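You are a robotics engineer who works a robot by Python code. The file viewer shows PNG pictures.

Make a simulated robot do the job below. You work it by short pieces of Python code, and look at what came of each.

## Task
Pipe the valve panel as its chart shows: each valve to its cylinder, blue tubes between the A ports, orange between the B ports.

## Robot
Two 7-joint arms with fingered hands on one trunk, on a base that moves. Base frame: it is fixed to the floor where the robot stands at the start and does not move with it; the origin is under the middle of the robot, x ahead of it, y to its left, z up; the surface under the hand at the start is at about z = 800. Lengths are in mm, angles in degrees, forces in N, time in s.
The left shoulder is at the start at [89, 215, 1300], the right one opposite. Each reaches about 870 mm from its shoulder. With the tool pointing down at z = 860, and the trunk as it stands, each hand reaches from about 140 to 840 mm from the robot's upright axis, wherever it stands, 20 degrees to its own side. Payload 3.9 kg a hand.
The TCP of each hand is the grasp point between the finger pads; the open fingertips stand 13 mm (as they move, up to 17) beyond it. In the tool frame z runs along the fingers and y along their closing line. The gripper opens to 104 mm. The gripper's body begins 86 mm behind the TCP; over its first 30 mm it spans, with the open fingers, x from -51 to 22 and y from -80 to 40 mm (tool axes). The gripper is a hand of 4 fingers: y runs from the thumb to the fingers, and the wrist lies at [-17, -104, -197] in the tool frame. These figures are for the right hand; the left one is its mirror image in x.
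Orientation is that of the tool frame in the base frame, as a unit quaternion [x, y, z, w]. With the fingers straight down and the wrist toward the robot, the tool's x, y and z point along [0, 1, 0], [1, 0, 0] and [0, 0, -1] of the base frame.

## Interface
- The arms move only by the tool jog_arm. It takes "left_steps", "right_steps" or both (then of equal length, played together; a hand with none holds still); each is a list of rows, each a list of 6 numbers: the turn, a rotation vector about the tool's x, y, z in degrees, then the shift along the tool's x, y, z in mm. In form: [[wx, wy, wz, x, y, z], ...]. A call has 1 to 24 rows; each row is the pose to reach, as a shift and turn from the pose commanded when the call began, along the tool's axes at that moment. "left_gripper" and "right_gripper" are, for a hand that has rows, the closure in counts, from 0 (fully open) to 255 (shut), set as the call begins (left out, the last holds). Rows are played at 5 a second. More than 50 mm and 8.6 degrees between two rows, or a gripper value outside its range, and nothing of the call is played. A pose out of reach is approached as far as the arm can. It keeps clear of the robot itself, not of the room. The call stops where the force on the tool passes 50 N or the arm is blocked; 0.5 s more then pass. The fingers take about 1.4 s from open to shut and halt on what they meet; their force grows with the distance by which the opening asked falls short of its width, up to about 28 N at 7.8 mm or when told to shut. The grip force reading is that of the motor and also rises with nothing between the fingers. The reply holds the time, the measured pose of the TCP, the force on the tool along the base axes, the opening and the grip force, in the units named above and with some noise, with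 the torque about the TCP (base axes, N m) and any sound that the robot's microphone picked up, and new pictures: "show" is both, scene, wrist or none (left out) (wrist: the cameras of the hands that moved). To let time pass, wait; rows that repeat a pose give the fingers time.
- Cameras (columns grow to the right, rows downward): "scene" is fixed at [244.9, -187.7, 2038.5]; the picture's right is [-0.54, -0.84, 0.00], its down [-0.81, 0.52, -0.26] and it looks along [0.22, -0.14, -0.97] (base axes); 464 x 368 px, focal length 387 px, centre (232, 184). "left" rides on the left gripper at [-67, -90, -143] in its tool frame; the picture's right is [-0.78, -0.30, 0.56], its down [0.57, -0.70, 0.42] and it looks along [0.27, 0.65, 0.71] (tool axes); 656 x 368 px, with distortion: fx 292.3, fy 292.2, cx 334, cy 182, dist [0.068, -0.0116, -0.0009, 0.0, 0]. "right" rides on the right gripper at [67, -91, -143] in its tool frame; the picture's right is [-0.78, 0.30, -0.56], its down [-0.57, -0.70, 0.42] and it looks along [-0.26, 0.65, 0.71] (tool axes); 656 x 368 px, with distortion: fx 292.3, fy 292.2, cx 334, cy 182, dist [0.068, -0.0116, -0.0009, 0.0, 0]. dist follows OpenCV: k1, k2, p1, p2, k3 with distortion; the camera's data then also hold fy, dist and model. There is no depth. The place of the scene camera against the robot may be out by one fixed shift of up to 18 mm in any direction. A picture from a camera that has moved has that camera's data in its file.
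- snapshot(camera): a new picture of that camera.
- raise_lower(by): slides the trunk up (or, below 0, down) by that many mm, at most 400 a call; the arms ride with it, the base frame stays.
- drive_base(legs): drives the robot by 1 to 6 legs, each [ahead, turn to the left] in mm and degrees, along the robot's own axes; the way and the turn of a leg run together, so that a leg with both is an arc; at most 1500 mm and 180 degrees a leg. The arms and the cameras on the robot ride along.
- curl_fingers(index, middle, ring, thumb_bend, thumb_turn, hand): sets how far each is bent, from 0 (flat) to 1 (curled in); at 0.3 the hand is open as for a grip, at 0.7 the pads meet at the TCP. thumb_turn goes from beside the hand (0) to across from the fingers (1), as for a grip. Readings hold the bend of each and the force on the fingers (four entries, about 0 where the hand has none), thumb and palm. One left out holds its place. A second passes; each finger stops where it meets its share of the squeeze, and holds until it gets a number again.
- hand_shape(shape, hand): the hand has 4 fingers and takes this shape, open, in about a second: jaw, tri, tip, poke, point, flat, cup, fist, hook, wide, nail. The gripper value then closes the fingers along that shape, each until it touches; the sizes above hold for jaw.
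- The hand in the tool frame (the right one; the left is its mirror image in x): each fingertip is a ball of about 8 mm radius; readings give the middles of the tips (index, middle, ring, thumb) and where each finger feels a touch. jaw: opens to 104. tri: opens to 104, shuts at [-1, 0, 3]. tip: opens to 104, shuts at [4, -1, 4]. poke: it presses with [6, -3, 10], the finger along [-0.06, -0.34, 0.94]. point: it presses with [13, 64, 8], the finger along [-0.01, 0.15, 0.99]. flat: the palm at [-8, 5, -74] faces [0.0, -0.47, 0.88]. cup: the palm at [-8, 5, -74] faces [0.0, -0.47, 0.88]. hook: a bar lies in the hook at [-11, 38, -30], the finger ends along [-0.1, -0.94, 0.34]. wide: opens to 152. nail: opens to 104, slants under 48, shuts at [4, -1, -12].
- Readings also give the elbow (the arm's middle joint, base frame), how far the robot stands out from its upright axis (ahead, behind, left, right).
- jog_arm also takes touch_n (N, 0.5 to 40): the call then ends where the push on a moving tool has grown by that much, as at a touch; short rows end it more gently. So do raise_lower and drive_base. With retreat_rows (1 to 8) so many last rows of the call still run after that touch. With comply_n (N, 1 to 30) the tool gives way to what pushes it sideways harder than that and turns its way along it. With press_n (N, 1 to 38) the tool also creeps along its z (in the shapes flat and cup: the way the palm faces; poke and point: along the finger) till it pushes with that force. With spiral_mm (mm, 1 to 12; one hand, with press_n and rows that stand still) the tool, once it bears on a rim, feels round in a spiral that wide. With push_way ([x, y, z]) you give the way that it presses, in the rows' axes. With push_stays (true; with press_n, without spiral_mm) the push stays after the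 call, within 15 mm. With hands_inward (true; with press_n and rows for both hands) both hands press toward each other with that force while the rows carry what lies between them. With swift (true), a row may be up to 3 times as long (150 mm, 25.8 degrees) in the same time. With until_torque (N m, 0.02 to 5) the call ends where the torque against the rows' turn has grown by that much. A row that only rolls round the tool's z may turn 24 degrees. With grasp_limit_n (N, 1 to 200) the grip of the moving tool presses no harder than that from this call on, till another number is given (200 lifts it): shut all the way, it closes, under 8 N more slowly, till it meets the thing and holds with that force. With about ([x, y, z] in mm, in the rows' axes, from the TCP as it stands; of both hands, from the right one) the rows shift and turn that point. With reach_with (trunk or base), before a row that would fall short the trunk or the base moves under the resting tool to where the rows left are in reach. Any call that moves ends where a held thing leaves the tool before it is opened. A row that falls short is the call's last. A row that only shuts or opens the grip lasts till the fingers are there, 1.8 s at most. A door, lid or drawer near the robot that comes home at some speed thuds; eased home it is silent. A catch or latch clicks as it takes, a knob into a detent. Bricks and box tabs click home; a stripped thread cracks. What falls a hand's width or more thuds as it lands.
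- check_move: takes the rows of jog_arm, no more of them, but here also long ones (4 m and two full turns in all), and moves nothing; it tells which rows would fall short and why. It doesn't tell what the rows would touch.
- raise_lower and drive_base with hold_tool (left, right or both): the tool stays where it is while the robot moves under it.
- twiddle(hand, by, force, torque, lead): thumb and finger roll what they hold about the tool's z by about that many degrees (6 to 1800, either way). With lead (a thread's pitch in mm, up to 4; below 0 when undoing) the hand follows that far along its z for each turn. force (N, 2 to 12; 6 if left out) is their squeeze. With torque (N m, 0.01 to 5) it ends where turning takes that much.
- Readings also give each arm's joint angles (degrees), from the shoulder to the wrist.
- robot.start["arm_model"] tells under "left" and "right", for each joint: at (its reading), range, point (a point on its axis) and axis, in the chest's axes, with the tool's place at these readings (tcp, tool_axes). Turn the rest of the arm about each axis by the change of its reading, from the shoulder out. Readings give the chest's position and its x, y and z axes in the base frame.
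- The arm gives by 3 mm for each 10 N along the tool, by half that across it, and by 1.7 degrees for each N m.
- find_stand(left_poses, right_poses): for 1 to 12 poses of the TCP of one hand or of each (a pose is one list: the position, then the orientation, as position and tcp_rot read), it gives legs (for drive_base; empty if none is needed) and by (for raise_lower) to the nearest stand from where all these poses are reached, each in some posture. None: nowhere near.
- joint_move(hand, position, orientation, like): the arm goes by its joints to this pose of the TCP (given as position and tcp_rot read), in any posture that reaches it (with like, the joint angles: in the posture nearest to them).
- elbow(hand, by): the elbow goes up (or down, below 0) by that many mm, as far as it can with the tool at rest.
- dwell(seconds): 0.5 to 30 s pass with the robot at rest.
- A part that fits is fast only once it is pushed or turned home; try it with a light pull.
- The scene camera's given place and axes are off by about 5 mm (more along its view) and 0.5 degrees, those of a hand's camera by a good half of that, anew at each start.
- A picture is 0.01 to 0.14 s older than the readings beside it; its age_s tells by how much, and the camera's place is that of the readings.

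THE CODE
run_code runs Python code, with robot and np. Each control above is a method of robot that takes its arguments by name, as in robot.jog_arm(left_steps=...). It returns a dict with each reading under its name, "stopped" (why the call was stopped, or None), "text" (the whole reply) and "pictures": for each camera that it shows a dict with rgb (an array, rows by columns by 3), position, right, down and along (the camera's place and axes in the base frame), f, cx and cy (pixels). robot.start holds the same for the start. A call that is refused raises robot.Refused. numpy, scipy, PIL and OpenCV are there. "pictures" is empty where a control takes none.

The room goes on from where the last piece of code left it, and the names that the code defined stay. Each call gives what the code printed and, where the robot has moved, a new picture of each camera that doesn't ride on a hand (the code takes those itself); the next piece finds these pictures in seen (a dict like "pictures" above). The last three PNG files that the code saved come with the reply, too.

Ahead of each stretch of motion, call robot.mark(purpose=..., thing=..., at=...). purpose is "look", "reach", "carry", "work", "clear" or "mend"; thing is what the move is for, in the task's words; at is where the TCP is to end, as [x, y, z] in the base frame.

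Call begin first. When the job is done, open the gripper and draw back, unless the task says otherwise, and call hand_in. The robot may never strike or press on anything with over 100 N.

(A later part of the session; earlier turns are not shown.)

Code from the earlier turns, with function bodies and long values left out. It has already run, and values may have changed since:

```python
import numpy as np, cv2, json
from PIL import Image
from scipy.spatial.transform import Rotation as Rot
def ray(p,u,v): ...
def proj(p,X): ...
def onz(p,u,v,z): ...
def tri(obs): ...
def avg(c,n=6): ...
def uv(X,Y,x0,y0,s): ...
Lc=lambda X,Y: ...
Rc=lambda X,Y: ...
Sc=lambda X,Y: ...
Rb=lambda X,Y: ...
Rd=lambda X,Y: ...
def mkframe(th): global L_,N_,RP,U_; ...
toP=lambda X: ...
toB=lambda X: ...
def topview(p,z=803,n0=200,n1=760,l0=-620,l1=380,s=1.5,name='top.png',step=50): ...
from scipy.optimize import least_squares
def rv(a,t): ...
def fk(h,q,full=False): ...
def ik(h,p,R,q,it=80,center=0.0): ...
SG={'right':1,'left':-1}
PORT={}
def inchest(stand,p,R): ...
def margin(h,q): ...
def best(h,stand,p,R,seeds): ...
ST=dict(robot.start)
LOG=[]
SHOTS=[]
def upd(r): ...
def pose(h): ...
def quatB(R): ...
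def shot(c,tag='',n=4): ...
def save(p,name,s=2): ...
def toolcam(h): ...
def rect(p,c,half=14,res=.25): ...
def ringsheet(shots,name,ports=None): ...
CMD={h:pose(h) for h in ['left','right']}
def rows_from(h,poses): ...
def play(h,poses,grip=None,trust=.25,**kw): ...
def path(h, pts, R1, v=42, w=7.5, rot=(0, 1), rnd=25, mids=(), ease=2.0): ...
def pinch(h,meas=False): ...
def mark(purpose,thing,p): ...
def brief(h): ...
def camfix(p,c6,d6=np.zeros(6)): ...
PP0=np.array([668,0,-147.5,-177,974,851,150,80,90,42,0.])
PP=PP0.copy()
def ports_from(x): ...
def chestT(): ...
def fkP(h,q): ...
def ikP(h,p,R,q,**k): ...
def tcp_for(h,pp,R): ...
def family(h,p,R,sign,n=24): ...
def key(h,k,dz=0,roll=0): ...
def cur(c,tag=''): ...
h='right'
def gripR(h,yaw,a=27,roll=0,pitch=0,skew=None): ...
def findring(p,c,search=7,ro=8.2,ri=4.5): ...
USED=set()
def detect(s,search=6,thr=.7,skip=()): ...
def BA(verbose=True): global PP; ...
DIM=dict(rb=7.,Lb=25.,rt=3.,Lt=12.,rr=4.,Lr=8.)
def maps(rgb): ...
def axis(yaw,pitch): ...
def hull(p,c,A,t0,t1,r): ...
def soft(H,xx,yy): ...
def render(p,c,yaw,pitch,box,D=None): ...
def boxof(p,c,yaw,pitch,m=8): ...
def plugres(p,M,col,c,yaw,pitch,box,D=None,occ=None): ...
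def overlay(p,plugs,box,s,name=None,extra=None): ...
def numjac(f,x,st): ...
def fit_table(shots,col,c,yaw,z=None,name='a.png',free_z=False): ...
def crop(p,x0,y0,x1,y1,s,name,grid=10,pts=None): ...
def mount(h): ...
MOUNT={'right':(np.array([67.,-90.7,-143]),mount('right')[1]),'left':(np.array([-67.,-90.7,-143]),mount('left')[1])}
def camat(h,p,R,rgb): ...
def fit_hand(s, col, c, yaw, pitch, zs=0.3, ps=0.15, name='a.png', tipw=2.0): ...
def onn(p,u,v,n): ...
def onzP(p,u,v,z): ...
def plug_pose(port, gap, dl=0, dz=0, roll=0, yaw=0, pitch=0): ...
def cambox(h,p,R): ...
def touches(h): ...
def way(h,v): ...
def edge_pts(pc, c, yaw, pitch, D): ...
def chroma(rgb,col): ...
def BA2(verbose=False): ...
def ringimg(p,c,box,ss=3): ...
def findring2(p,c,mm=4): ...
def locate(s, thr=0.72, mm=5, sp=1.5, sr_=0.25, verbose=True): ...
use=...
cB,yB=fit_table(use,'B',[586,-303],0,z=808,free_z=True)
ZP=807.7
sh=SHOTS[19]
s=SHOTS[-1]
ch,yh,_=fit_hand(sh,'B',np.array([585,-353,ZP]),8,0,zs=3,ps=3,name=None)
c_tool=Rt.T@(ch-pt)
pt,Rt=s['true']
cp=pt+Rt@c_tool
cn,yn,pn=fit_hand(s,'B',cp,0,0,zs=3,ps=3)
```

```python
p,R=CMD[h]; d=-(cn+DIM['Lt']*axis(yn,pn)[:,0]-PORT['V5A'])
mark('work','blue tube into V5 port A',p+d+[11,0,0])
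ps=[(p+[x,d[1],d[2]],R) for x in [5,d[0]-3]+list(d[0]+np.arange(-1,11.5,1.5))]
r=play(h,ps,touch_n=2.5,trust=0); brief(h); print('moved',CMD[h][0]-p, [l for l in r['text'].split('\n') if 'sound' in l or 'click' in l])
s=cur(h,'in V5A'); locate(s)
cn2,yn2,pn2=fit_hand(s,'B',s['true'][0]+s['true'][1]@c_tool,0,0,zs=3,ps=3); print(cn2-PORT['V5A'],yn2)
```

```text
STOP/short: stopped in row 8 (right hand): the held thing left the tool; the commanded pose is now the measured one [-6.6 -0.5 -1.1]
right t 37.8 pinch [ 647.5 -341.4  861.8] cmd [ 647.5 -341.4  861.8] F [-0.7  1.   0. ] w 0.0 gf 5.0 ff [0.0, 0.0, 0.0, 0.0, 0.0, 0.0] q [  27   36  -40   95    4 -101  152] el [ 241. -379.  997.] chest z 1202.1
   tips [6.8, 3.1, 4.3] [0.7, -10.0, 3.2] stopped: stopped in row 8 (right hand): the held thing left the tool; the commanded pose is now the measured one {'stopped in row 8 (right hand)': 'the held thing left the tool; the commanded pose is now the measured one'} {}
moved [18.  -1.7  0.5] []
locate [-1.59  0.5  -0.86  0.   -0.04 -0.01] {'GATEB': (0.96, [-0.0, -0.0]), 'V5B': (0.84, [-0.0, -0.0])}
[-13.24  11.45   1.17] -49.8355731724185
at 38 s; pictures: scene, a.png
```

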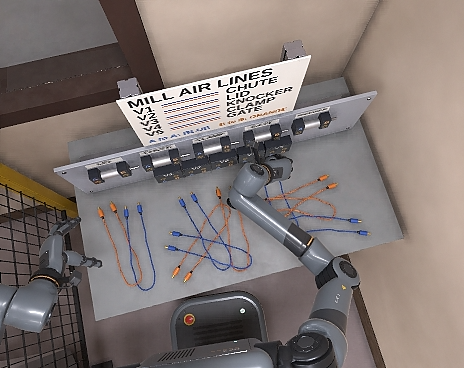

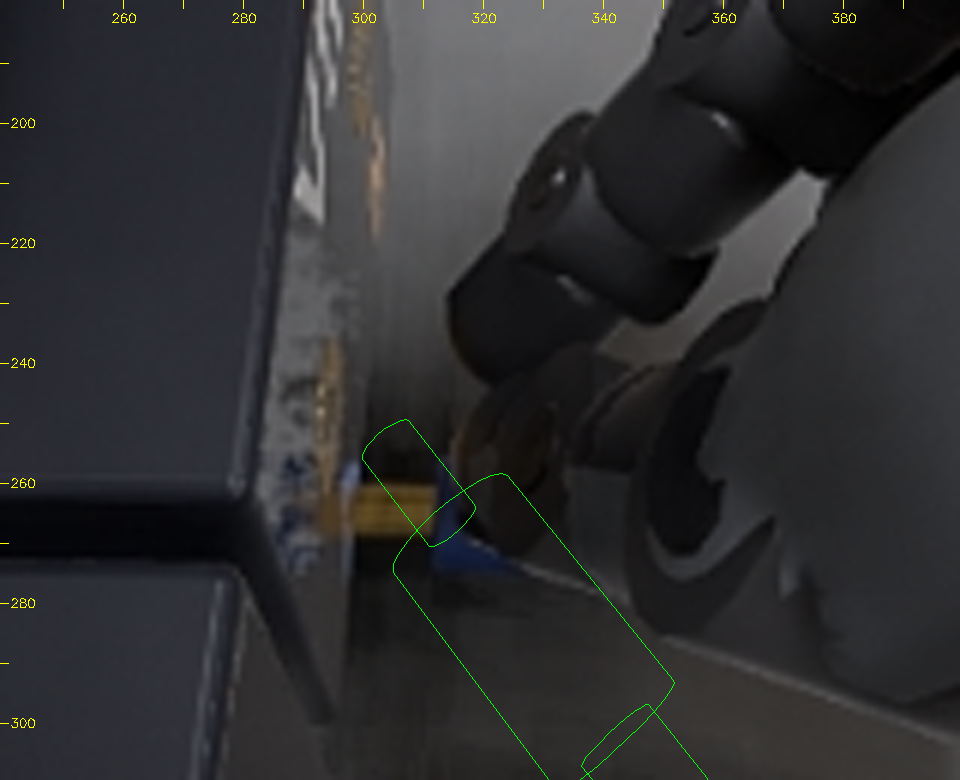

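```python
s=SHOTS[-1]
im=crop(s['p'],150,60,656,368,3,None); im=(255*(im/255.)**.6).astype(np.uint8); Image.fromarray(im).save('a.png')
for z in (807.7,820,835): print(z,onzP(s['pk'],312,264.5,z),onzP(s['pk'],312,260,z)-onzP(s['pk'],312,269,z))
print(LOG[-1].keys())
```

```text
807.7 [ 658.14 -345.96  807.7 ] [ 0.4  -6.88  0.  ]
820 [ 657.34 -341.87  820.  ] [ 0.38 -6.5   0.  ]
835 [ 656.37 -336.89  835.  ] [ 0.35 -6.03  0.  ]
dict_keys(['stopped', 'text', 't', 'left_position', 'left_tcp_rot', 'left_ft_force', 'left_wrist_torque', 'left_gripper_width', 'left_grip_force', 'left_shape', 'left_bend', 'left_finger forces', 'left_fingertips', 'left_joint angles', 'left_elbow', 'right_position', 'right_tcp_rot', 'right_ft_force', 'right_wrist_torque', 'right_gripper_width', 'right_grip_force', 'right_shape', 'right_bend', 'right_finger forces', 'right_fingertips', 'right_joint angles', 'right_elbow', "right joints allow a turn about the tool's z of", 'trunk travel left (down, up)', 'robot x, y, heading', 'stands out', 'chest position', 'chest axes', 'stopped in row 8 (right hand)'])
at 38 s; pictures: a.png
```

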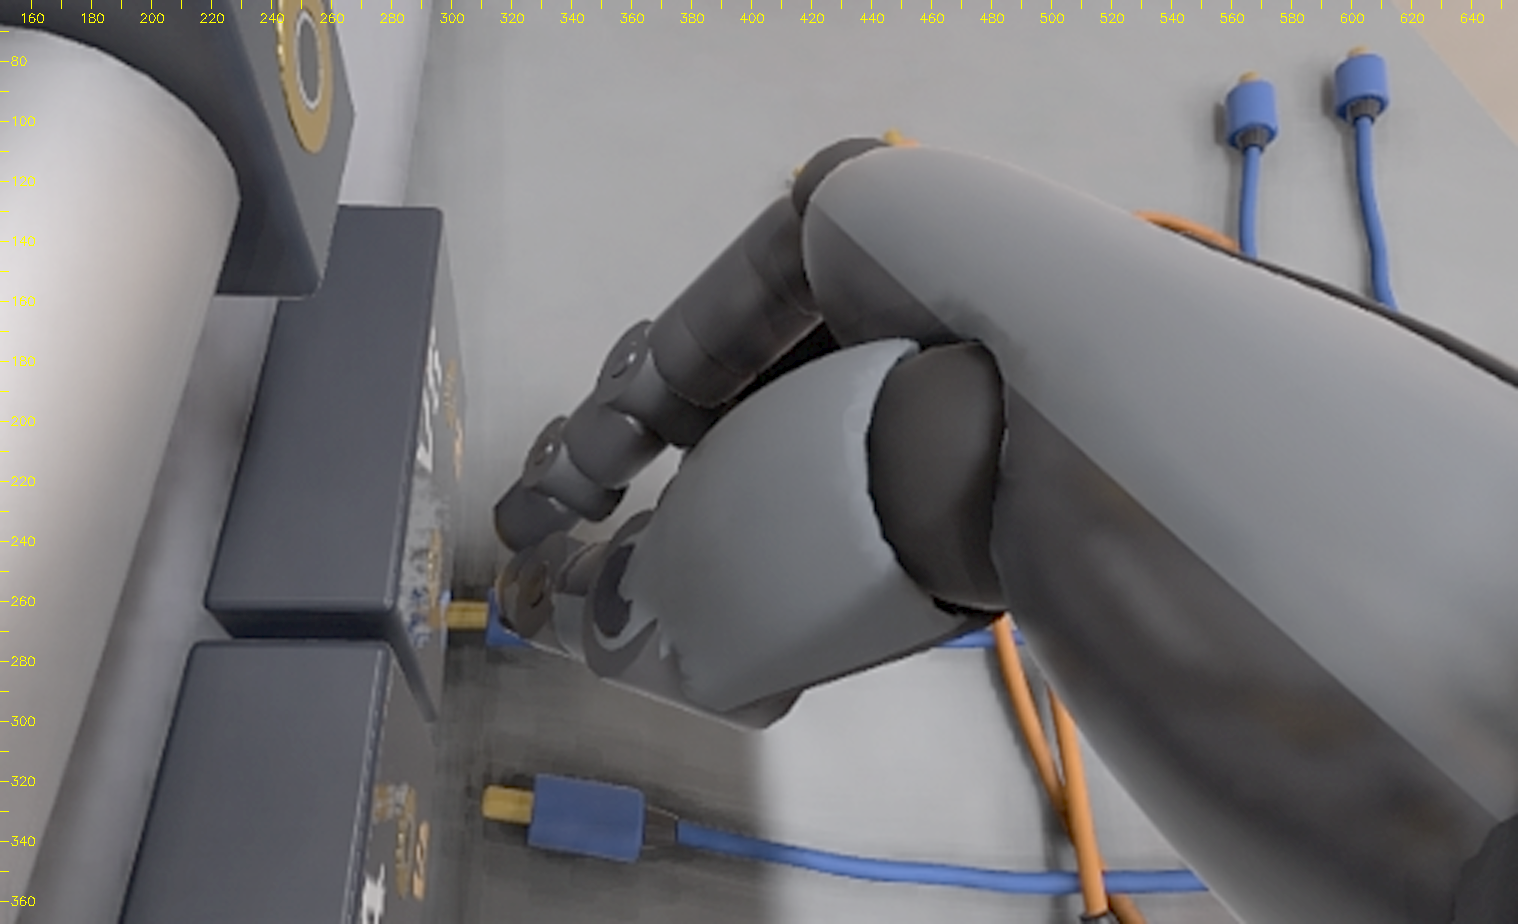

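```python
mark('reach','blue tube',CMD['left'][0])
r=upd(robot.hand_shape(shape='nail',hand='left')); print(r['left_fingertips'],r['left_gripper_width'],r['left_bend'])
r=play('left',[CMD['left']],grip=205); print(r['left_fingertips'],r['left_gripper_width'],r['left_bend'])
s=cur('left','nail'); s['pk']=camat('left',*CMD['left'],s['p']['rgb'])
im=crop(s['p'],220,100,440,330,5,None,pts=proj(s['pk'],toB(CMD['left'][0]+np.array(r['left_fingertips'])@CMD['left'][1].T))); Image.fromarray((255*(im/255.)**.65).astype(np.uint8)).save('a.png')
```

```text
[[-11.5, 58.3, 2.7], [10.2, -3.4, -40.8], [30.4, -7.2, -48.7], [0.8, -59.6, 0.7]] 98.2 [0.32, 0.9, 0.92, 0.3, 0.98]
[[-10.0, 17.3, -12.4], [11.0, -4.0, -46.3], [29.4, -6.4, -54.2], [1.2, -19.2, -13.3]] 20.2 [0.72, 0.93, 0.95, 0.5, 1.0]
at 41 s; pictures: scene, a.png
```

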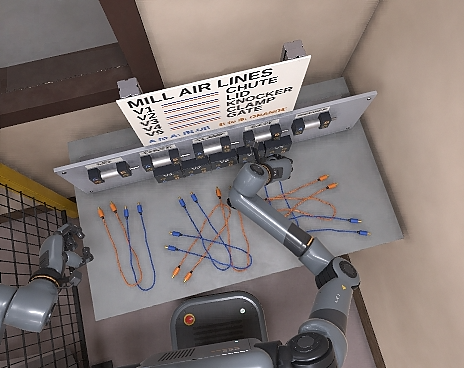

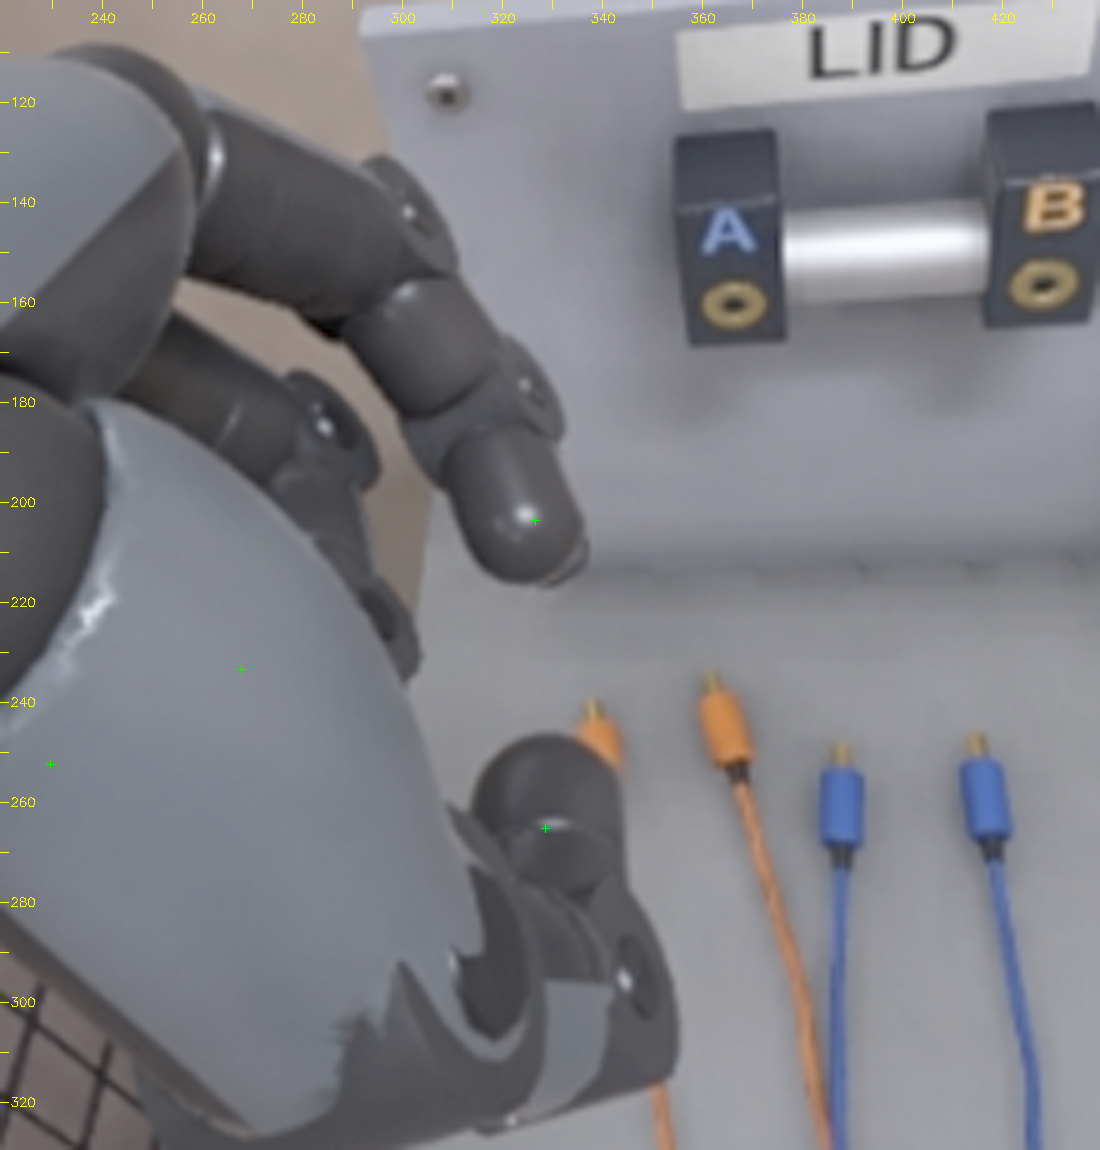

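```python
def toolray(h,u,v):
    pc=camat(h,np.zeros(3),np.eye(3),None); o,d=ray(pc,u,v); return toP(o),toP(d)
def atx(h,u,v,x):
    o,d=toolray(h,u,v); return o+d*(x-o[0])/d[0]
np.set_printoptions(precision=1)
for nm,u,v,x in [('idx tip',324,203,-10),('idx DIP',325,177,-19),('idx PIP',302,142,-19),('mid PIP',286,185,2),('mid DIP',293,222,2),('thumb ball',329,260,1),('thumb IP',346,295,-9),('thumb MCP',320,290,-14)]:
    print(nm,[atx('left',u,v,x+dx) for dx in(-2,0,2)])
print('right, tip shape')
for nm,u,v,x in [('idx tip',334,208,9),('idx DIP',338,184,18),('idx PIP',360,155,18),('mid PIP',385,186,-2),('thumb IP',320,284,9)]:
    print(nm,[atx('right',u,v,x+dx) for dx in(-2,0,2)])
p=avg('scene',6); crop(p,200,120,400,300,6,'a.png')
```

```text
idx tip [array([-12. ,  12.5, -20.2]), array([-10. ,  16.2, -15.7]), array([ -8. ,  19.8, -11.3])]
idx DIP [array([-21. ,  23.3, -26. ]), array([-19. ,  28.1, -21. ]), array([-17.,  33., -16.])]
idx PIP [array([-21. ,  45. , -39.6]), array([-19. ,  50.8, -35.1]), array([-17. ,  56.5, -30.7])]
mid PIP [array([  0. ,  27.7, -35.8]), array([  2. ,  31.2, -32.6]), array([  4. ,  34.6, -29.4])]
mid DIP [array([  0. ,  -1. , -38.5]), array([  2. ,   1.6, -35.4]), array([  4. ,   4.3, -32.3])]
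thumb ball [array([ -1. , -17.8, -15.2]), array([  1. , -15.6, -11.3]), array([  3. , -13.4,  -7.5])]
thumb IP [array([-11. , -44.5, -29.3]), array([ -9. , -42.8, -25.3]), array([ -7. , -41.2, -21.3])]
thumb MCP [array([-16. , -49.6, -57.4]), array([-14. , -48. , -54.1]), array([-12. , -46.4, -50.8])]
right, tip shape
idx tip [array([ 7. , 24.9,  5.9]), array([ 9. , 21.2,  1.1]), array([11. , 17.6, -3.6])]
idx DIP [array([16. , 32.5, -7.2]), array([ 18. ,  27.9, -12.3]), array([ 20. ,  23.3, -17.4])]
idx PIP [array([ 16. ,  49. , -23.7]), array([ 18. ,  43.8, -28.1]), array([ 20. ,  38.5, -32.6])]
mid PIP [array([ -4. ,  33.6, -29.8]), array([ -2. ,  30.2, -32.9]), array([  0. ,  26.9, -35.9])]
thumb IP [array([  7. , -32.6, -12.5]), array([  9. , -34.4, -16.6]), array([ 11. , -36.3, -20.8])]
at 41 s; pictures: a.png
```

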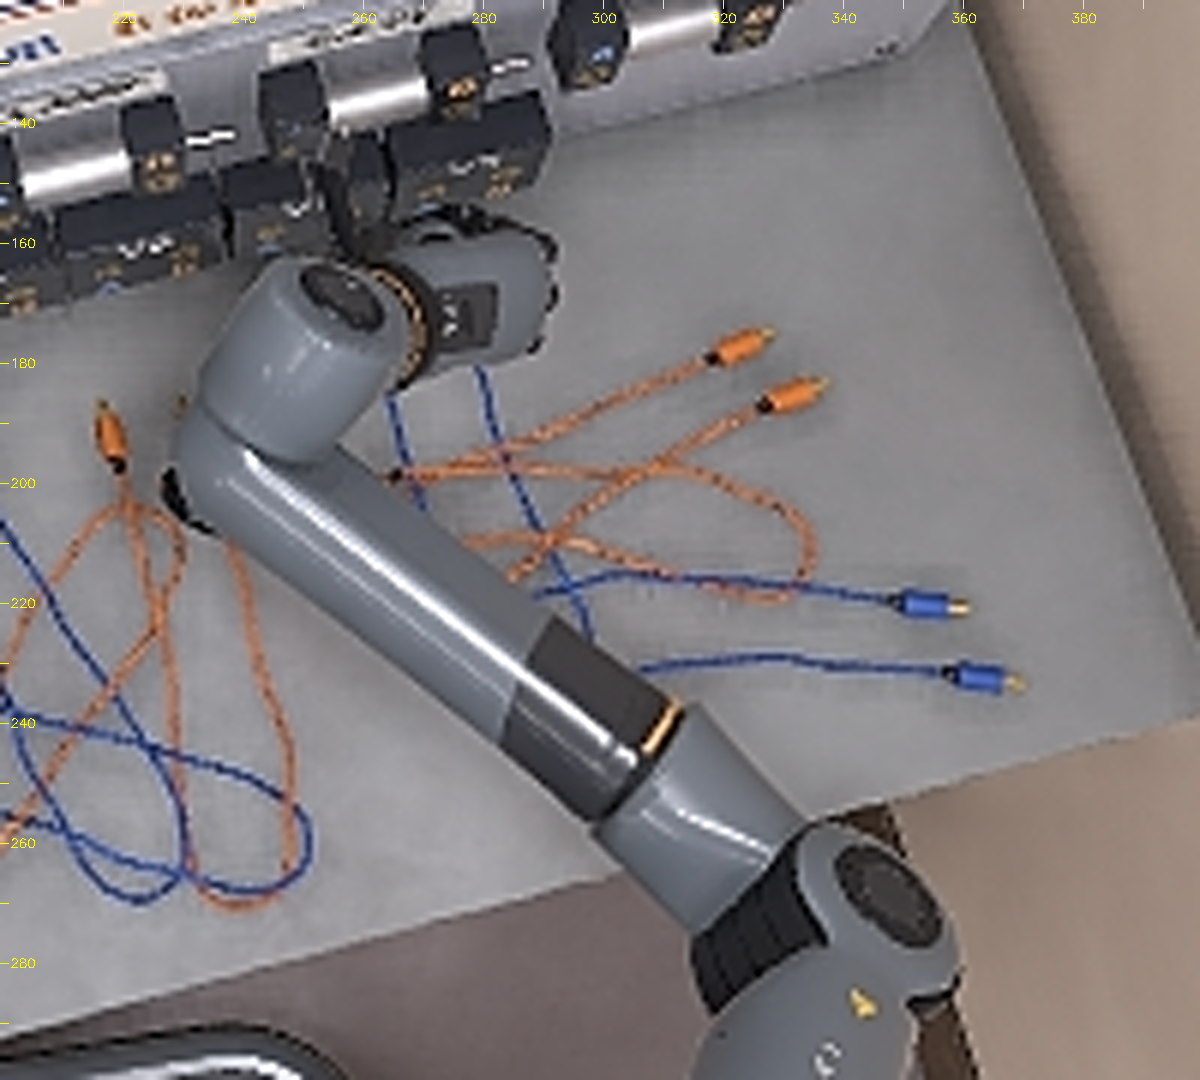

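```python
PINCH={'right':np.array([4.5,-1.,-12.8]),'left':np.array([-4.5,-1.,-12.8])}; SKEW=0.
A_T=24; RO=8
def G(h,yaw,a=None,roll=None): return gripR(h,yaw,a=A_T if a is None else a,roll=(RO if roll is None else roll)*SG[h],skew=0)
h='right'; R=G(h,0)
mark('mend','blue tube',tcp_for(h,[622,-346,872],R))
r=play(h,path(h,[[622,-346,872]],R)); brief(h)
r=upd(robot.hand_shape(shape='nail',hand=h))
ps=path(h,[[636,-346,835]],R,v=8); print(cambox(h,*ps[-1]).max(0))
r=play(h,ps,grip=198); brief(h)
s=cur(h,'hover'); locate(s)
c2,y2,_=fit_hand(s,'B',np.array([658,-346,ZP]),0,0,zs=3,ps=3,name='a.png'); print(c2,y2); save(s['p'],'b.png')
```

```text
right t 42.4 pinch [ 621.  -346.6  872.5] cmd [ 621.7 -346.2  872.1] F [ 0.3 -0.9 -0.7] w 0.0 gf 13.8 ff [0.0, 0.0, 0.1, 0.0, 0.0, 0.0] q [ 23  44 -38 103  12 -94 134] el [ 212. -412. 1010.] chest z 1202.1
   tips [6.2, 0.3, 2.7] [-3.0, -4.8, 1.3] stopped: None {} {}
[ 657.  -247.9 1022.7]
right t 45.3 pinch [ 635.  -344.3  834.7] cmd [ 635.8 -345.6  834.9] F [ 0.6 -0.9  0.3] w 24.8 gf 5.0 ff [0.1, 0.1, 0.0, 0.1, 0.0, 0.1] q [ 24  41 -41  96  10 -89 136] el [ 222. -403. 1003.] chest z 1201.5
   tips [9.0, 17.1, -12.7] [0.4, -22.2, -14.1] stopped: None {} {}
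locate [-1.72  1.97 -0.26 -0.08 -0.03 -0.01] {'V5A': (0.76, [0.1, -0.2]), 'V5B': (0.91, [-0.2, 0.1])}
[ 658.13 -345.1   807.7 ] -1.4892306432638542
at 45 s; pictures: scene, a.png, b.png
```

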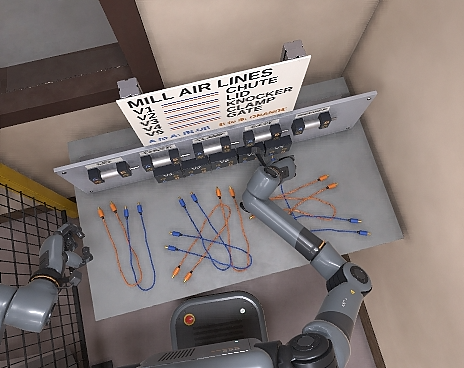

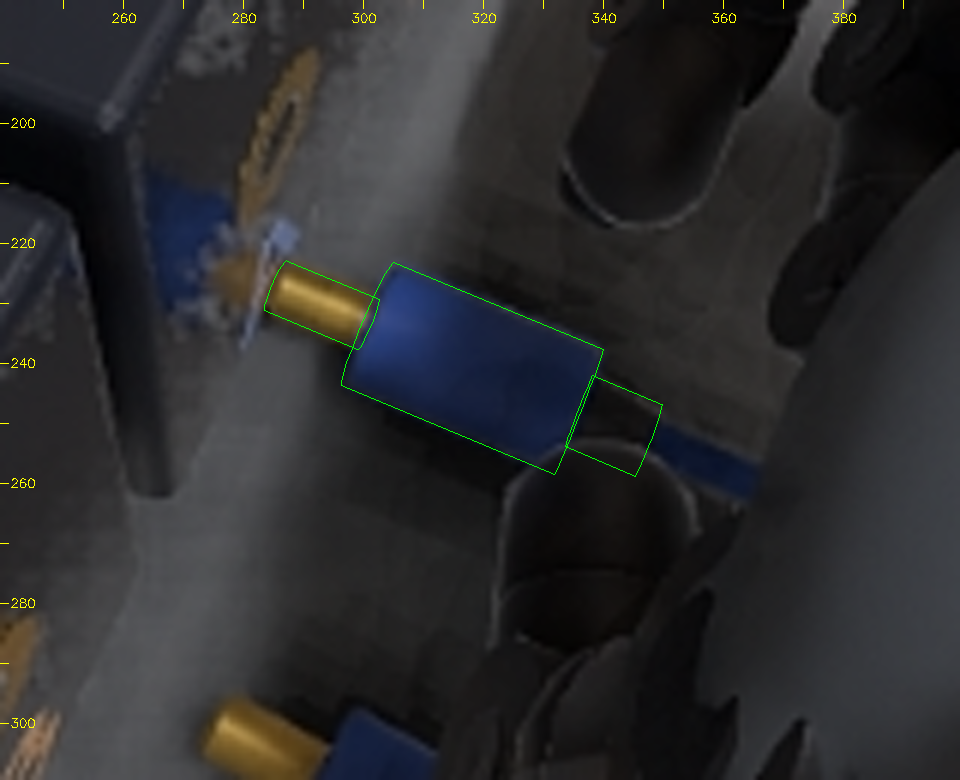

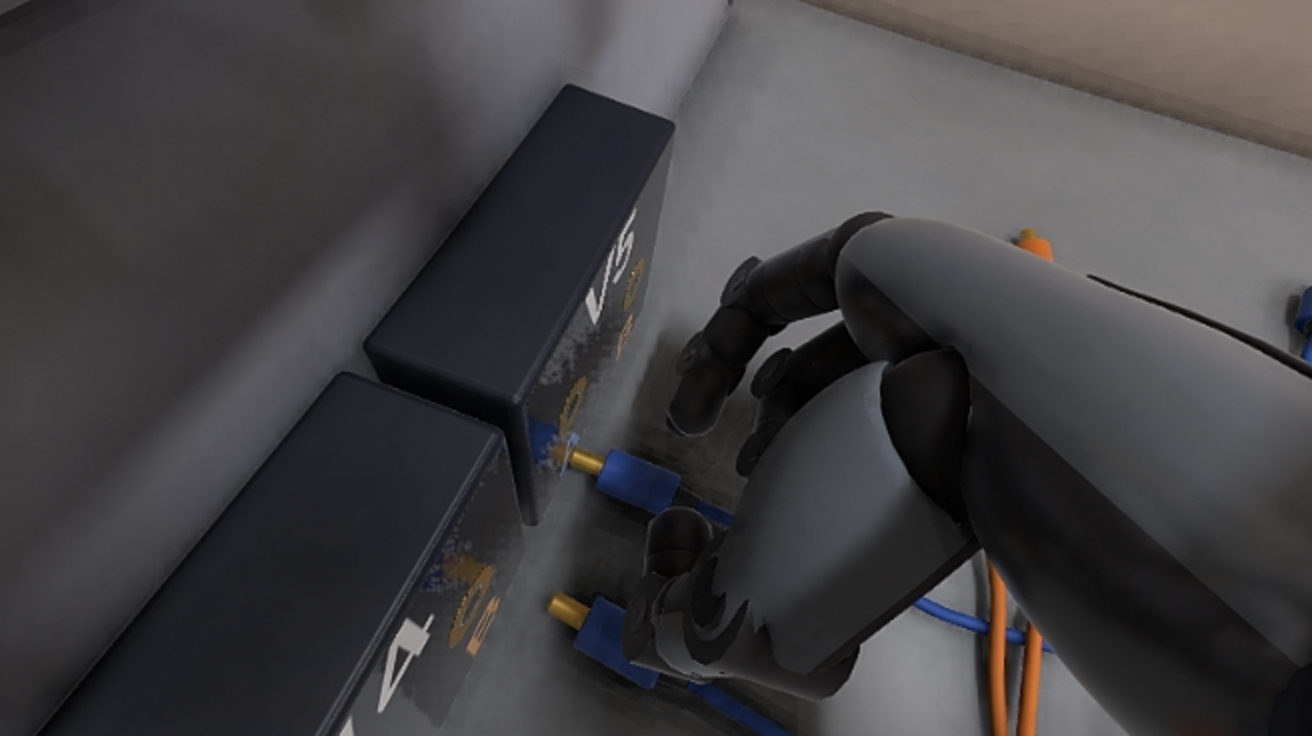

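```python
def sync(s):
    CMD[s['cam']]=(s['true'][0].copy(),CMD[s['cam']][1])
sync(s)
PINCH={'right':np.array([4.5,-2.,-13.3]),'left':np.array([-4.5,-2.,-13.3])}
R=G(h,y2,a=25); g=c2-15.5*axis(y2,0)[:,0]
print(cambox(h,tcp_for(h,[g[0],g[1],810],R),R).max(0))
mark('reach','blue tube',tcp_for(h,[g[0],g[1],810],R))
r=play(h,path(h,[[g[0],g[1],810.5]],R,v=6),touch_n=3,trust=0); brief(h)
r=play(h,[CMD[h]]*2,press_n=3,push_way=way(h,[0,0,-1])); brief(h)
s=cur(h,'down'); locate(s); crop(s['p'],260,150,420,320,5,'b.png')
```

```text
[ 662.82 -247.83  997.01]
STOP/short: stopped in row 7 (right hand): the force on the tool changed by as much as was asked; the commanded pose now lies on the row's line, as far along as the tool got [ 0.5 -2.   5. ]
right t 47.4 pinch [ 643.2 -346.7  815.5] cmd [ 643.2 -346.7  815.5] F [-0.2  0.6  2.4] w 23.6 gf 0.0 ff [0.0, 0.1, 0.0, 0.0, 1.2, 0.0] q [ 25  39 -42  91   9 -86 138] el [ 226. -391.  998.] chest z 1201.5
   tips [8.7, 18.8, -12.3] [1.0, -21.4, -12.8] stopped: stopped in row 7 (right hand): the force on the tool changed by as much as was asked; the commanded pose now lies on the row's line, as far along as the tool got {'stopped in row 7 (right hand)': "the force on the tool changed by as much as was asked; the commanded pose now lies on the row's line, as far along as the tool got"} {'right_touch': [None, None, None, [-5.6, -42.7, -10.0]]}
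right t 48.0 pinch [ 643.4 -346.6  815.4] cmd [ 643.4 -346.6  815.4] F [ 0.2 -0.   1.6] w 23.7 gf 0.1 ff [0.0, 0.0, 0.0, 0.0, 2.4, 0.0] q [ 25  39 -42  91   9 -86 138] el [ 226. -391.  998.] chest z 1201.6
   tips [8.7, 18.8, -12.3] [0.2, -20.0, -12.7] stopped: None {} {'right_touch': [None, None, None, [-6.6, -42.2, -10.0]]}
locate [-0.75  1.88 -1.43 -0.04 -0.01  0.02] {'V5A': (0.86, [-0.0, -0.1]), 'V5B': (0.91, [0.0, -0.0])}
at 48 s; pictures: scene, b.png
```

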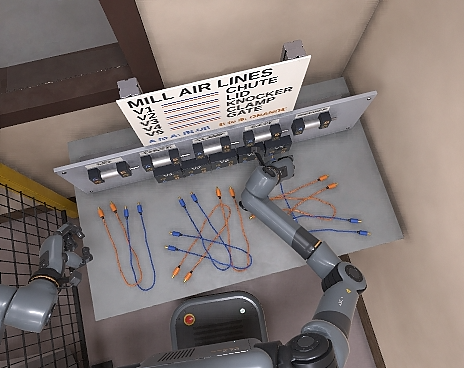

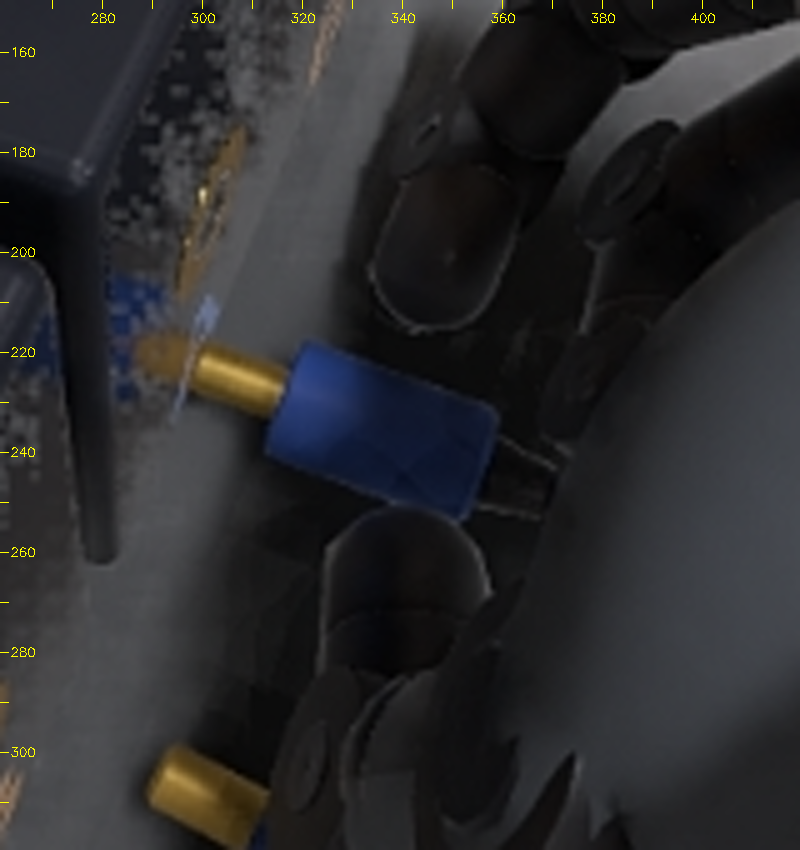

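```python
g=pinch(h); R=G(h,y2,a=25,roll=12)
r=play(h,[(tcp_for(h,g+[0,0,-2],R),R)]*2,press_n=3,push_way=way(h,[0,0,-1])); brief(h)
r=play(h,[CMD[h]],grip=255,grasp_limit_n=10,press_n=3,push_way=way(h,[0,0,-1])); brief(h)
s=cur(h,'held'); locate(s)
c1,y1,p1=fit_hand(s,'B',c2+[0,3,0],y2+10,0,zs=3,ps=3); p,R=s['true']; np.set_printoptions(precision=3); print('after',c1,y1,p1,R.T@(c1-p),R.T@axis(y1,p1)[:,0])
for t in touches(h)+[np.array(ST['right_fingertips'][i]) for i in(0,3)]: print(axis(y1,p1).T@(p+R@t-c1))
```

```text
right t 48.8 pinch [ 643.2 -347.2  811.6] cmd [ 643.2 -347.2  811.6] F [ 1.4 -0.2  2.2] w 23.8 gf 0.0 ff [1.4, 0.0, 0.0, 0.0, 0.5, 0.0] q [ 24  39 -40  91  11 -84 137] el [ 217. -395.  997.] chest z 1201.5
   tips [8.7, 18.8, -12.3] [0.2, -20.0, -12.7] stopped: None {} {'right_touch': [[3.4, 21.6, -4.0], None, None, [-6.7, -41.6, -9.1]]}
right t 51.1 pinch [ 642.3 -346.6  812. ] cmd [ 642.3 -346.6  812. ] F [-0.1  0.2  3.8] w 8.3 gf 9.7 ff [6.6, 0.1, 0.0, 0.1, 9.0, 0.1] q [ 24  39 -40  91  11 -84 137] el [ 217. -395.  997.] chest z 1201.6
   tips [7.7, 9.4, -11.6] [0.3, -14.5, -13.8] stopped: None {} {'right_touch': [[5.8, 4.3, -7.8], None, None, [1.0, -9.4, -10.4]]}
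locate [-0.11  1.42 -1.81 -0.03  0.02 -0.03] {'V4B': (0.74, [0.0, 0.1]), 'V5A': (0.86, [0.0, -0.2]), 'V5B': (0.92, [-0.0, -0.0])}
after [ 657.582 -340.625  807.699] 10.322533801173238 0.0001023009743379843 [16.838 -6.313 -3.718] [ 0.868 -0.197  0.455]
[-13.538  -7.6    -3.179]
[-16.184   6.565  -0.041]
[-14.622 -13.368  -0.079]
[-17.331  11.309   3.732]
at 52 s; pictures: scene, a.png
```

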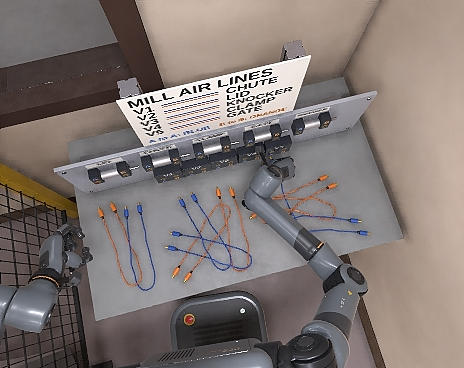

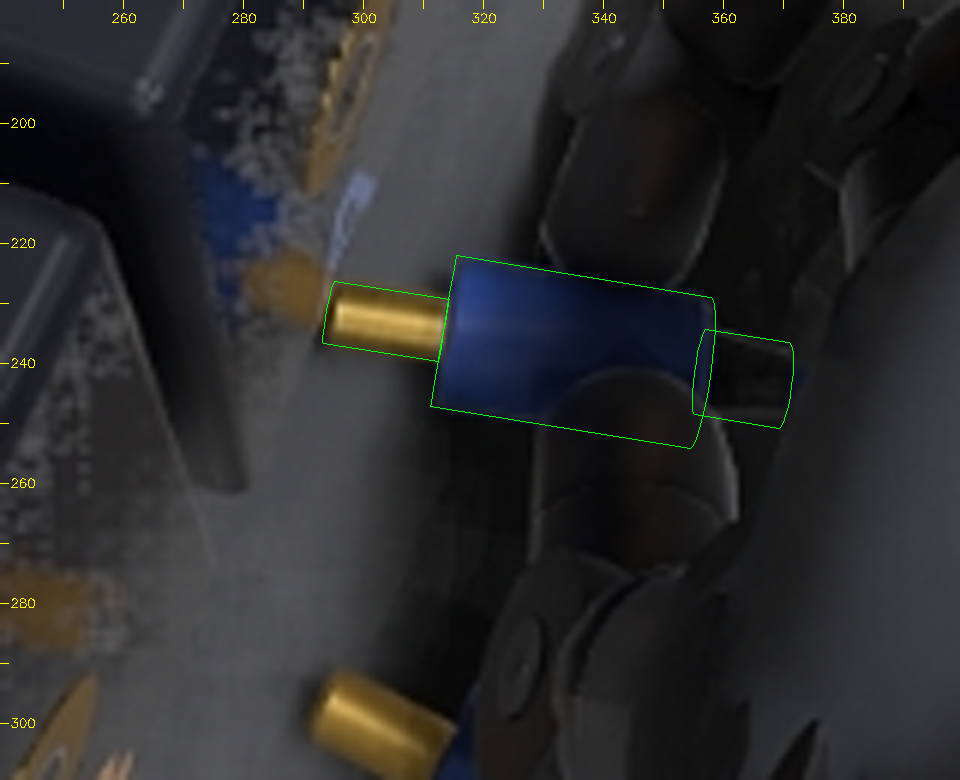

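```python
HELD=dict(c=R.T@(c1-p),A=R.T@axis(y1,p1),col='B')
p,R=CMD[h]
mark('carry','blue tube to V5 port A',p+[-14,0,14])
r=play(h,[(p+d,R) for d in([0,0,3],[-4,0,8],[-10,0,12],[-14,0,14])],trust=0); brief(h)
r=play(h,[CMD[h]],grip=255,grasp_limit_n=20,trust=0); brief(h)
s=cur(h,'lifted'); locate(s); pt,Rt=s['true']
c1,y1,p1=fit_hand(s,'B',pt+Rt@HELD['c'],y1,0,zs=1,ps=1); np.set_printoptions(precision=3); print('after',c1,y1,p1,Rt.T@(c1-pt),Rt.T@axis(y1,p1)[:,0])
for t in touches(h)+[np.array(ST['right_fingertips'][i]) for i in(0,3)]: print(axis(y1,p1).T@(pt+Rt@t-c1))
```

```text
right t 52.7 pinch [ 628.7 -346.8  824.7] cmd [ 628.3 -346.6  826. ] F [-0.1 -0.8  0.7] w 5.3 gf 4.9 ff [4.0, 0.0, 0.0, 0.1, 3.8, 0.0] q [ 21  40 -38  96  11 -86 137] el [ 205. -401.  999.] chest z 1201.5
   tips [8.5, 7.3, -12.4] [1.1, -14.6, -13.0] stopped: None {} {'right_touch': [[6.4, 4.0, -8.3], None, None, [3.2, -9.3, -8.3]]}
right t 53.3 pinch [ 629.1 -346.7  824.6] cmd [ 628.3 -346.6  826. ] F [ 0.3 -0.5 -0.3] w 5.1 gf 9.1 ff [8.0, 0.0, 0.0, 0.0, 7.8, 0.0] q [ 21  40 -38  96  11 -86 137] el [ 205. -401.  999.] chest z 1201.5
   tips [8.5, 7.3, -12.4] [-0.5, -14.5, -12.8] stopped: None {} {'right_touch': [[4.0, 2.9, -6.1], None, None, [3.1, -9.1, -6.9]]}
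locate [-0.26  1.36 -2.49  0.04  0.04  0.03] {'V5A': (0.88, [-0.1, 0.2]), 'V5B': (0.92, [0.1, -0.3])}
after [ 643.465 -340.315  821.025] 7.839875418635548 0.0033508531765319293 [16.82  -6.679 -3.641] [ 0.88  -0.155  0.45 ]
[-13.866  -6.587  -5.15 ]
[-13.16    5.115  -2.317]
[-13.422 -12.622   1.383]
[-18.145  10.46    2.532]
at 53 s; pictures: scene, a.png
```

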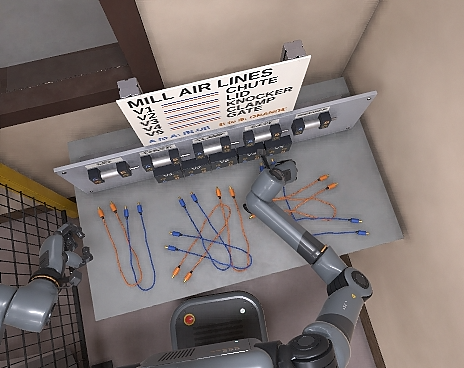

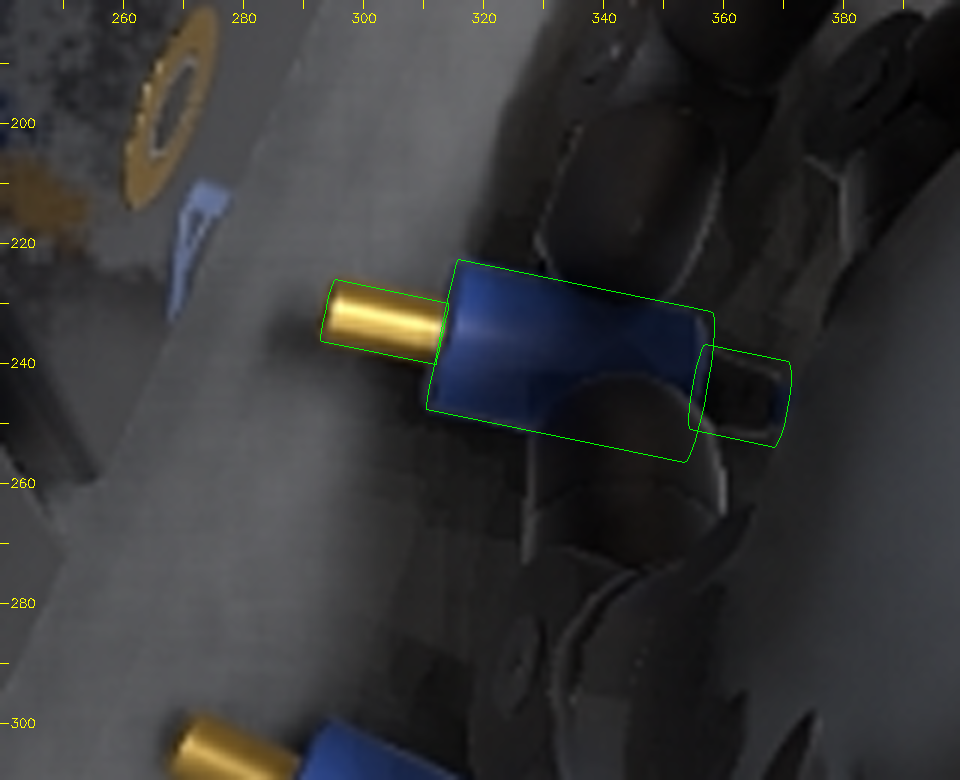

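```python
HELD=dict(c=Rt.T@(c1-pt),A=Rt.T@axis(y1,p1),col='B')
def panel_dist(X):
    X=np.atleast_2d(X); nf=PP[0]+.5; ds=[696-X[:,0]+np.maximum(0,X[:,2]-1050)*0]
    ds=[np.where(X[:,2]<1052,696-X[:,0],np.minimum(712-X[:,0],np.hypot(np.maximum(696-X[:,0],0),X[:,2]-1052)))]
    def bx(lo,hi):
        q=np.maximum(np.array(lo)-X,X-np.array(hi)); return np.linalg.norm(np.maximum(q,0),axis=1)+np.minimum(q.max(1),0)
    for k,c in PORT.items():
        if k[0]!='V':
            ds.append(bx([c[0],c[1]-14,962],[720,c[1]+14,1016]))
            if k[-1]=='A': ds.append(np.where((X[:,1]<c[1])&(X[:,1]>c[1]-80),np.hypot(X[:,0]-682,X[:,2]-989)-15,99))
        elif k[-1]=='A': ds.append(bx([c[0],c[1]-65,828],[720,c[1]+23,897]))
    return np.min(ds,0)
def camclear(h,p,R):
    t,M=MOUNT[h]; g=np.array([[a,b,c] for a in np.linspace(-12.5,12.5,4) for b in np.linspace(-12.5,12.5,4) for c in np.linspace(-26,2,4)])
    return panel_dist(p+(t+g@M.T)@R.T).min()
for ro in range(-10,31,5): print(ro,[round(camclear(h,*plug_pose('V5A',-11,roll=ro,pitch=pi)),1) for pi in(0,-2,-4)])
```

```text
-10 [np.float64(-7.6), np.float64(-9.3), np.float64(-9.8)]
-5 [np.float64(-5.9), np.float64(-9.3), np.float64(-12.4)]
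0 [np.float64(-0.2), np.float64(-0.2), np.float64(-0.2)]
5 [np.float64(12.6), np.float64(12.0), np.float64(6.6)]
10 [np.float64(11.4), np.float64(11.0), np.float64(6.4)]
15 [np.float64(8.4), np.float64(8.1), np.float64(6.6)]
20 [np.float64(7.5), np.float64(7.3), np.float64(6.5)]
25 [np.float64(7.7), np.float64(7.4), np.float64(6.4)]
30 [np.float64(8.2), np.float64(8.0), np.float64(6.6)]
at 53 s; pictures: none, as the robot has not moved
```

```python
def measure(h,port,zs=1,ps=.5,name='a.png'):
    s=cur(h,'at '+port); x=locate(s,verbose=True); pt,Rt=s['true']; A=Rt@HELD['A']
    y0=np.degrees(np.arctan2(A[1,0],A[0,0])); p0=np.degrees(np.arcsin(A[2,0])); c0=pt+Rt@HELD['c']
    c,y,pi=fit_hand(s,HELD['col'],c0,y0,p0,zs=zs,ps=ps,name=name)
    tip=c+DIM['Lt']*axis(y,pi)[:,0]; np.set_printoptions(precision=2)
    print('slip',c-c0,round(y-y0,1),round(pi-p0,1),'| yaw %.1f pitch %.1f'%(y,pi),'tip-port',tip-PORT[port])
    return s,c,y,pi
sync(s)
pp,RR=plug_pose('V5A',8,roll=8); g=pinch(h); e=pp+RR@PINCH[h]
mark('carry','blue tube to V5 port A',pp)
r=play(h,path(h,[e+[-8,0,-8],e],RR,v=14,rnd=8),trust=0); brief(h)
s,cn,yn,pn=measure(h,'V5A'); save(s['p'],'b.png')
```

```text
right t 54.7 pinch [ 632.7 -344.3  859.3] cmd [ 631.5 -342.1  859.8] F [-0.6 -0.2  0.2] w 4.8 gf 9.1 ff [8.1, 0.1, 0.0, 0.0, 7.8, 0.0] q [ 23  38 -31  99  18 -94 139] el [ 216. -391.  997.] chest z 1201.5
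   tips [8.5, 7.3, -12.4] [-0.5, -14.5, -12.8] stopped: None {} {'right_touch': [[4.5, 3.2, -5.7], None, None, [3.5, -8.9, -7.4]]}
locate [-0.07 -0.05 -1.09 -0.17 -0.03 -0.01] {'GATEB': (0.96, [-0.0, -0.2]), 'V5A': (0.82, [0.0, 0.0]), 'V5B': (0.73, [-0.0, 0.1])}
slip [-0.12 -0.22  0.01] 0.1 0.0 | yaw 0.1 pitch 0.1 tip-port [-8.19 -0.22 -1.06]
at 55 s; pictures: scene, a.png, b.png
```

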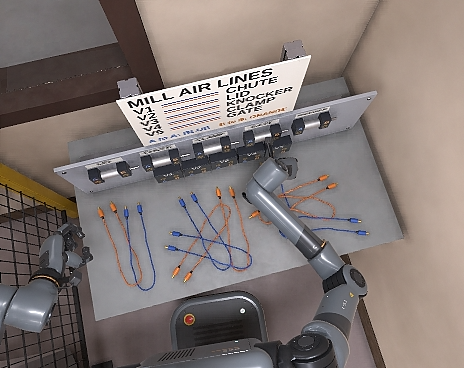

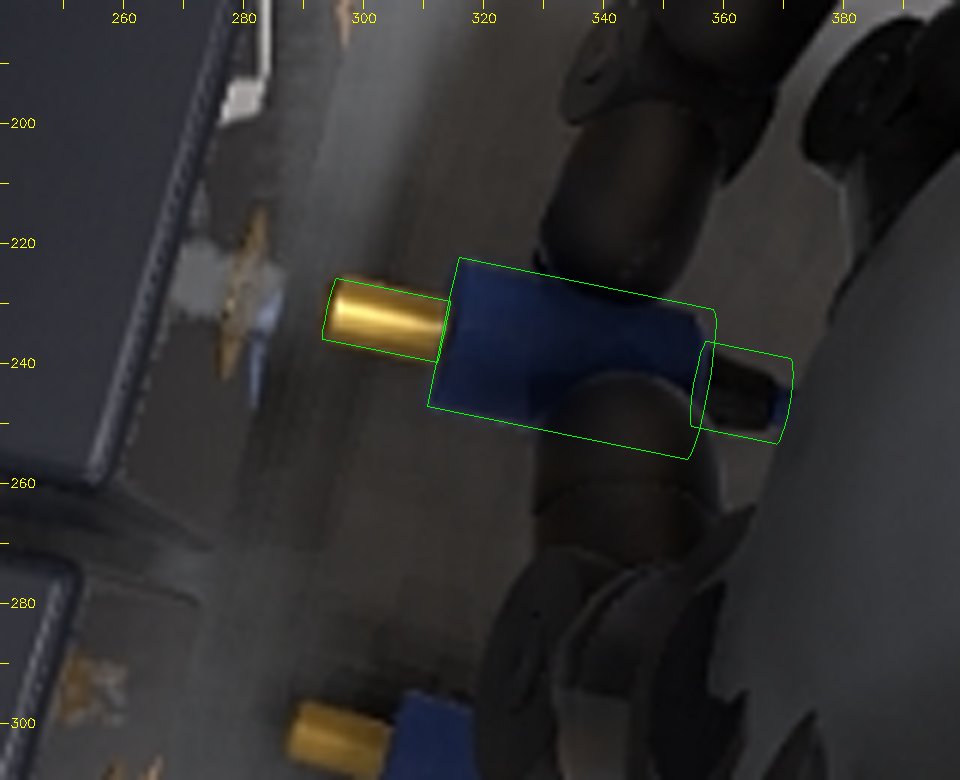

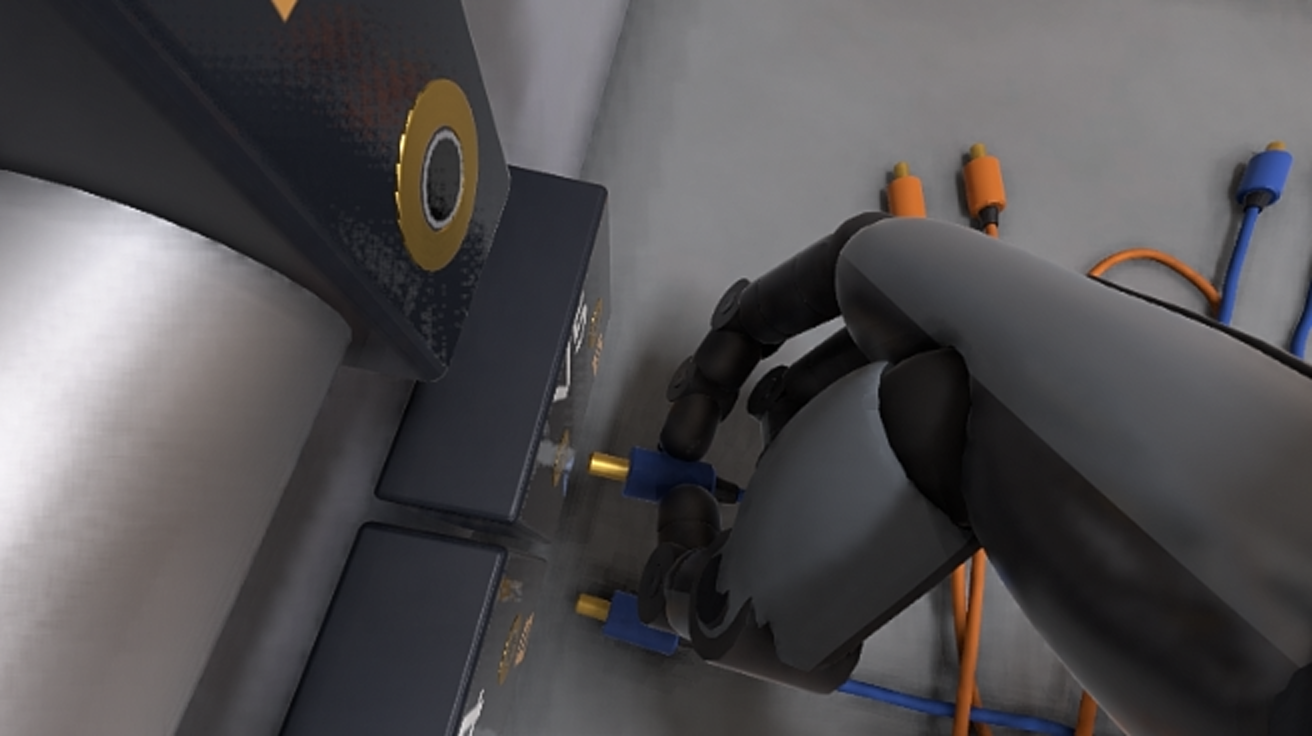

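```python
p,R=CMD[h]; d=-(cn+DIM['Lt']*axis(yn,pn)[:,0]-PORT['V5A'])
mark('work','blue tube into V5 port A',p+d+[11,0,0])
ps=[(p+[x,d[1],d[2]],R) for x in [3,d[0]-2]+list(d[0]+np.arange(-.5,11.6,1.5))]
r=play(h,ps,touch_n=3,trust=0); brief(h); print('moved',CMD[h][0]-p, [l for l in r['text'].split('\n') if 'sound' in l or 'click' in l])
s,cn2,yn2,pn2=measure(h,'V5A')
```

```text
STOP/short: stopped in row 6 (right hand): the force on the tool changed by as much as was asked; the commanded pose now lies on the row's line, as far along as the tool got [-9.5 -1.5  1. ]
right t 56.5 pinch [ 641.7 -343.4  861.8] cmd [ 641.7 -343.4  861.8] F [ 0.1 -0.2 -0.2] w 4.4 gf 12.6 ff [11.8, 0.0, 0.1, 0.1, 11.3, 0.0] q [ 25  38 -32  97  19 -93 140] el [ 228. -393. 1001.] chest z 1201.8
   tips [8.5, 7.3, -12.4] [-1.3, -14.5, -13.3] stopped: stopped in row 6 (right hand): the force on the tool changed by as much as was asked; the commanded pose now lies on the row's line, as far along as the tool got {'stopped in row 6 (right hand)': "the force on the tool changed by as much as was asked; the commanded pose now lies on the row's line, as far along as the tool got"} {'right_touch': [[5.0, 3.4, -6.1], None, None, [2.6, -8.8, -7.1]]}
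moved [10.2 -1.3  2. ] []
locate [-1.41  1.33 -2.36 -0.33 -0.12  0.03] {'GATEB': (0.95, [-0.0, -0.3]), 'V5B': (0.74, [0.0, 0.2])}
slip [-0.75 -0.27  0.02] 0.5 0.1 | yaw 0.6 pitch 0.1 tip-port [ 0.01 -0.06 -0.28]
at 57 s; pictures: scene, a.png
```

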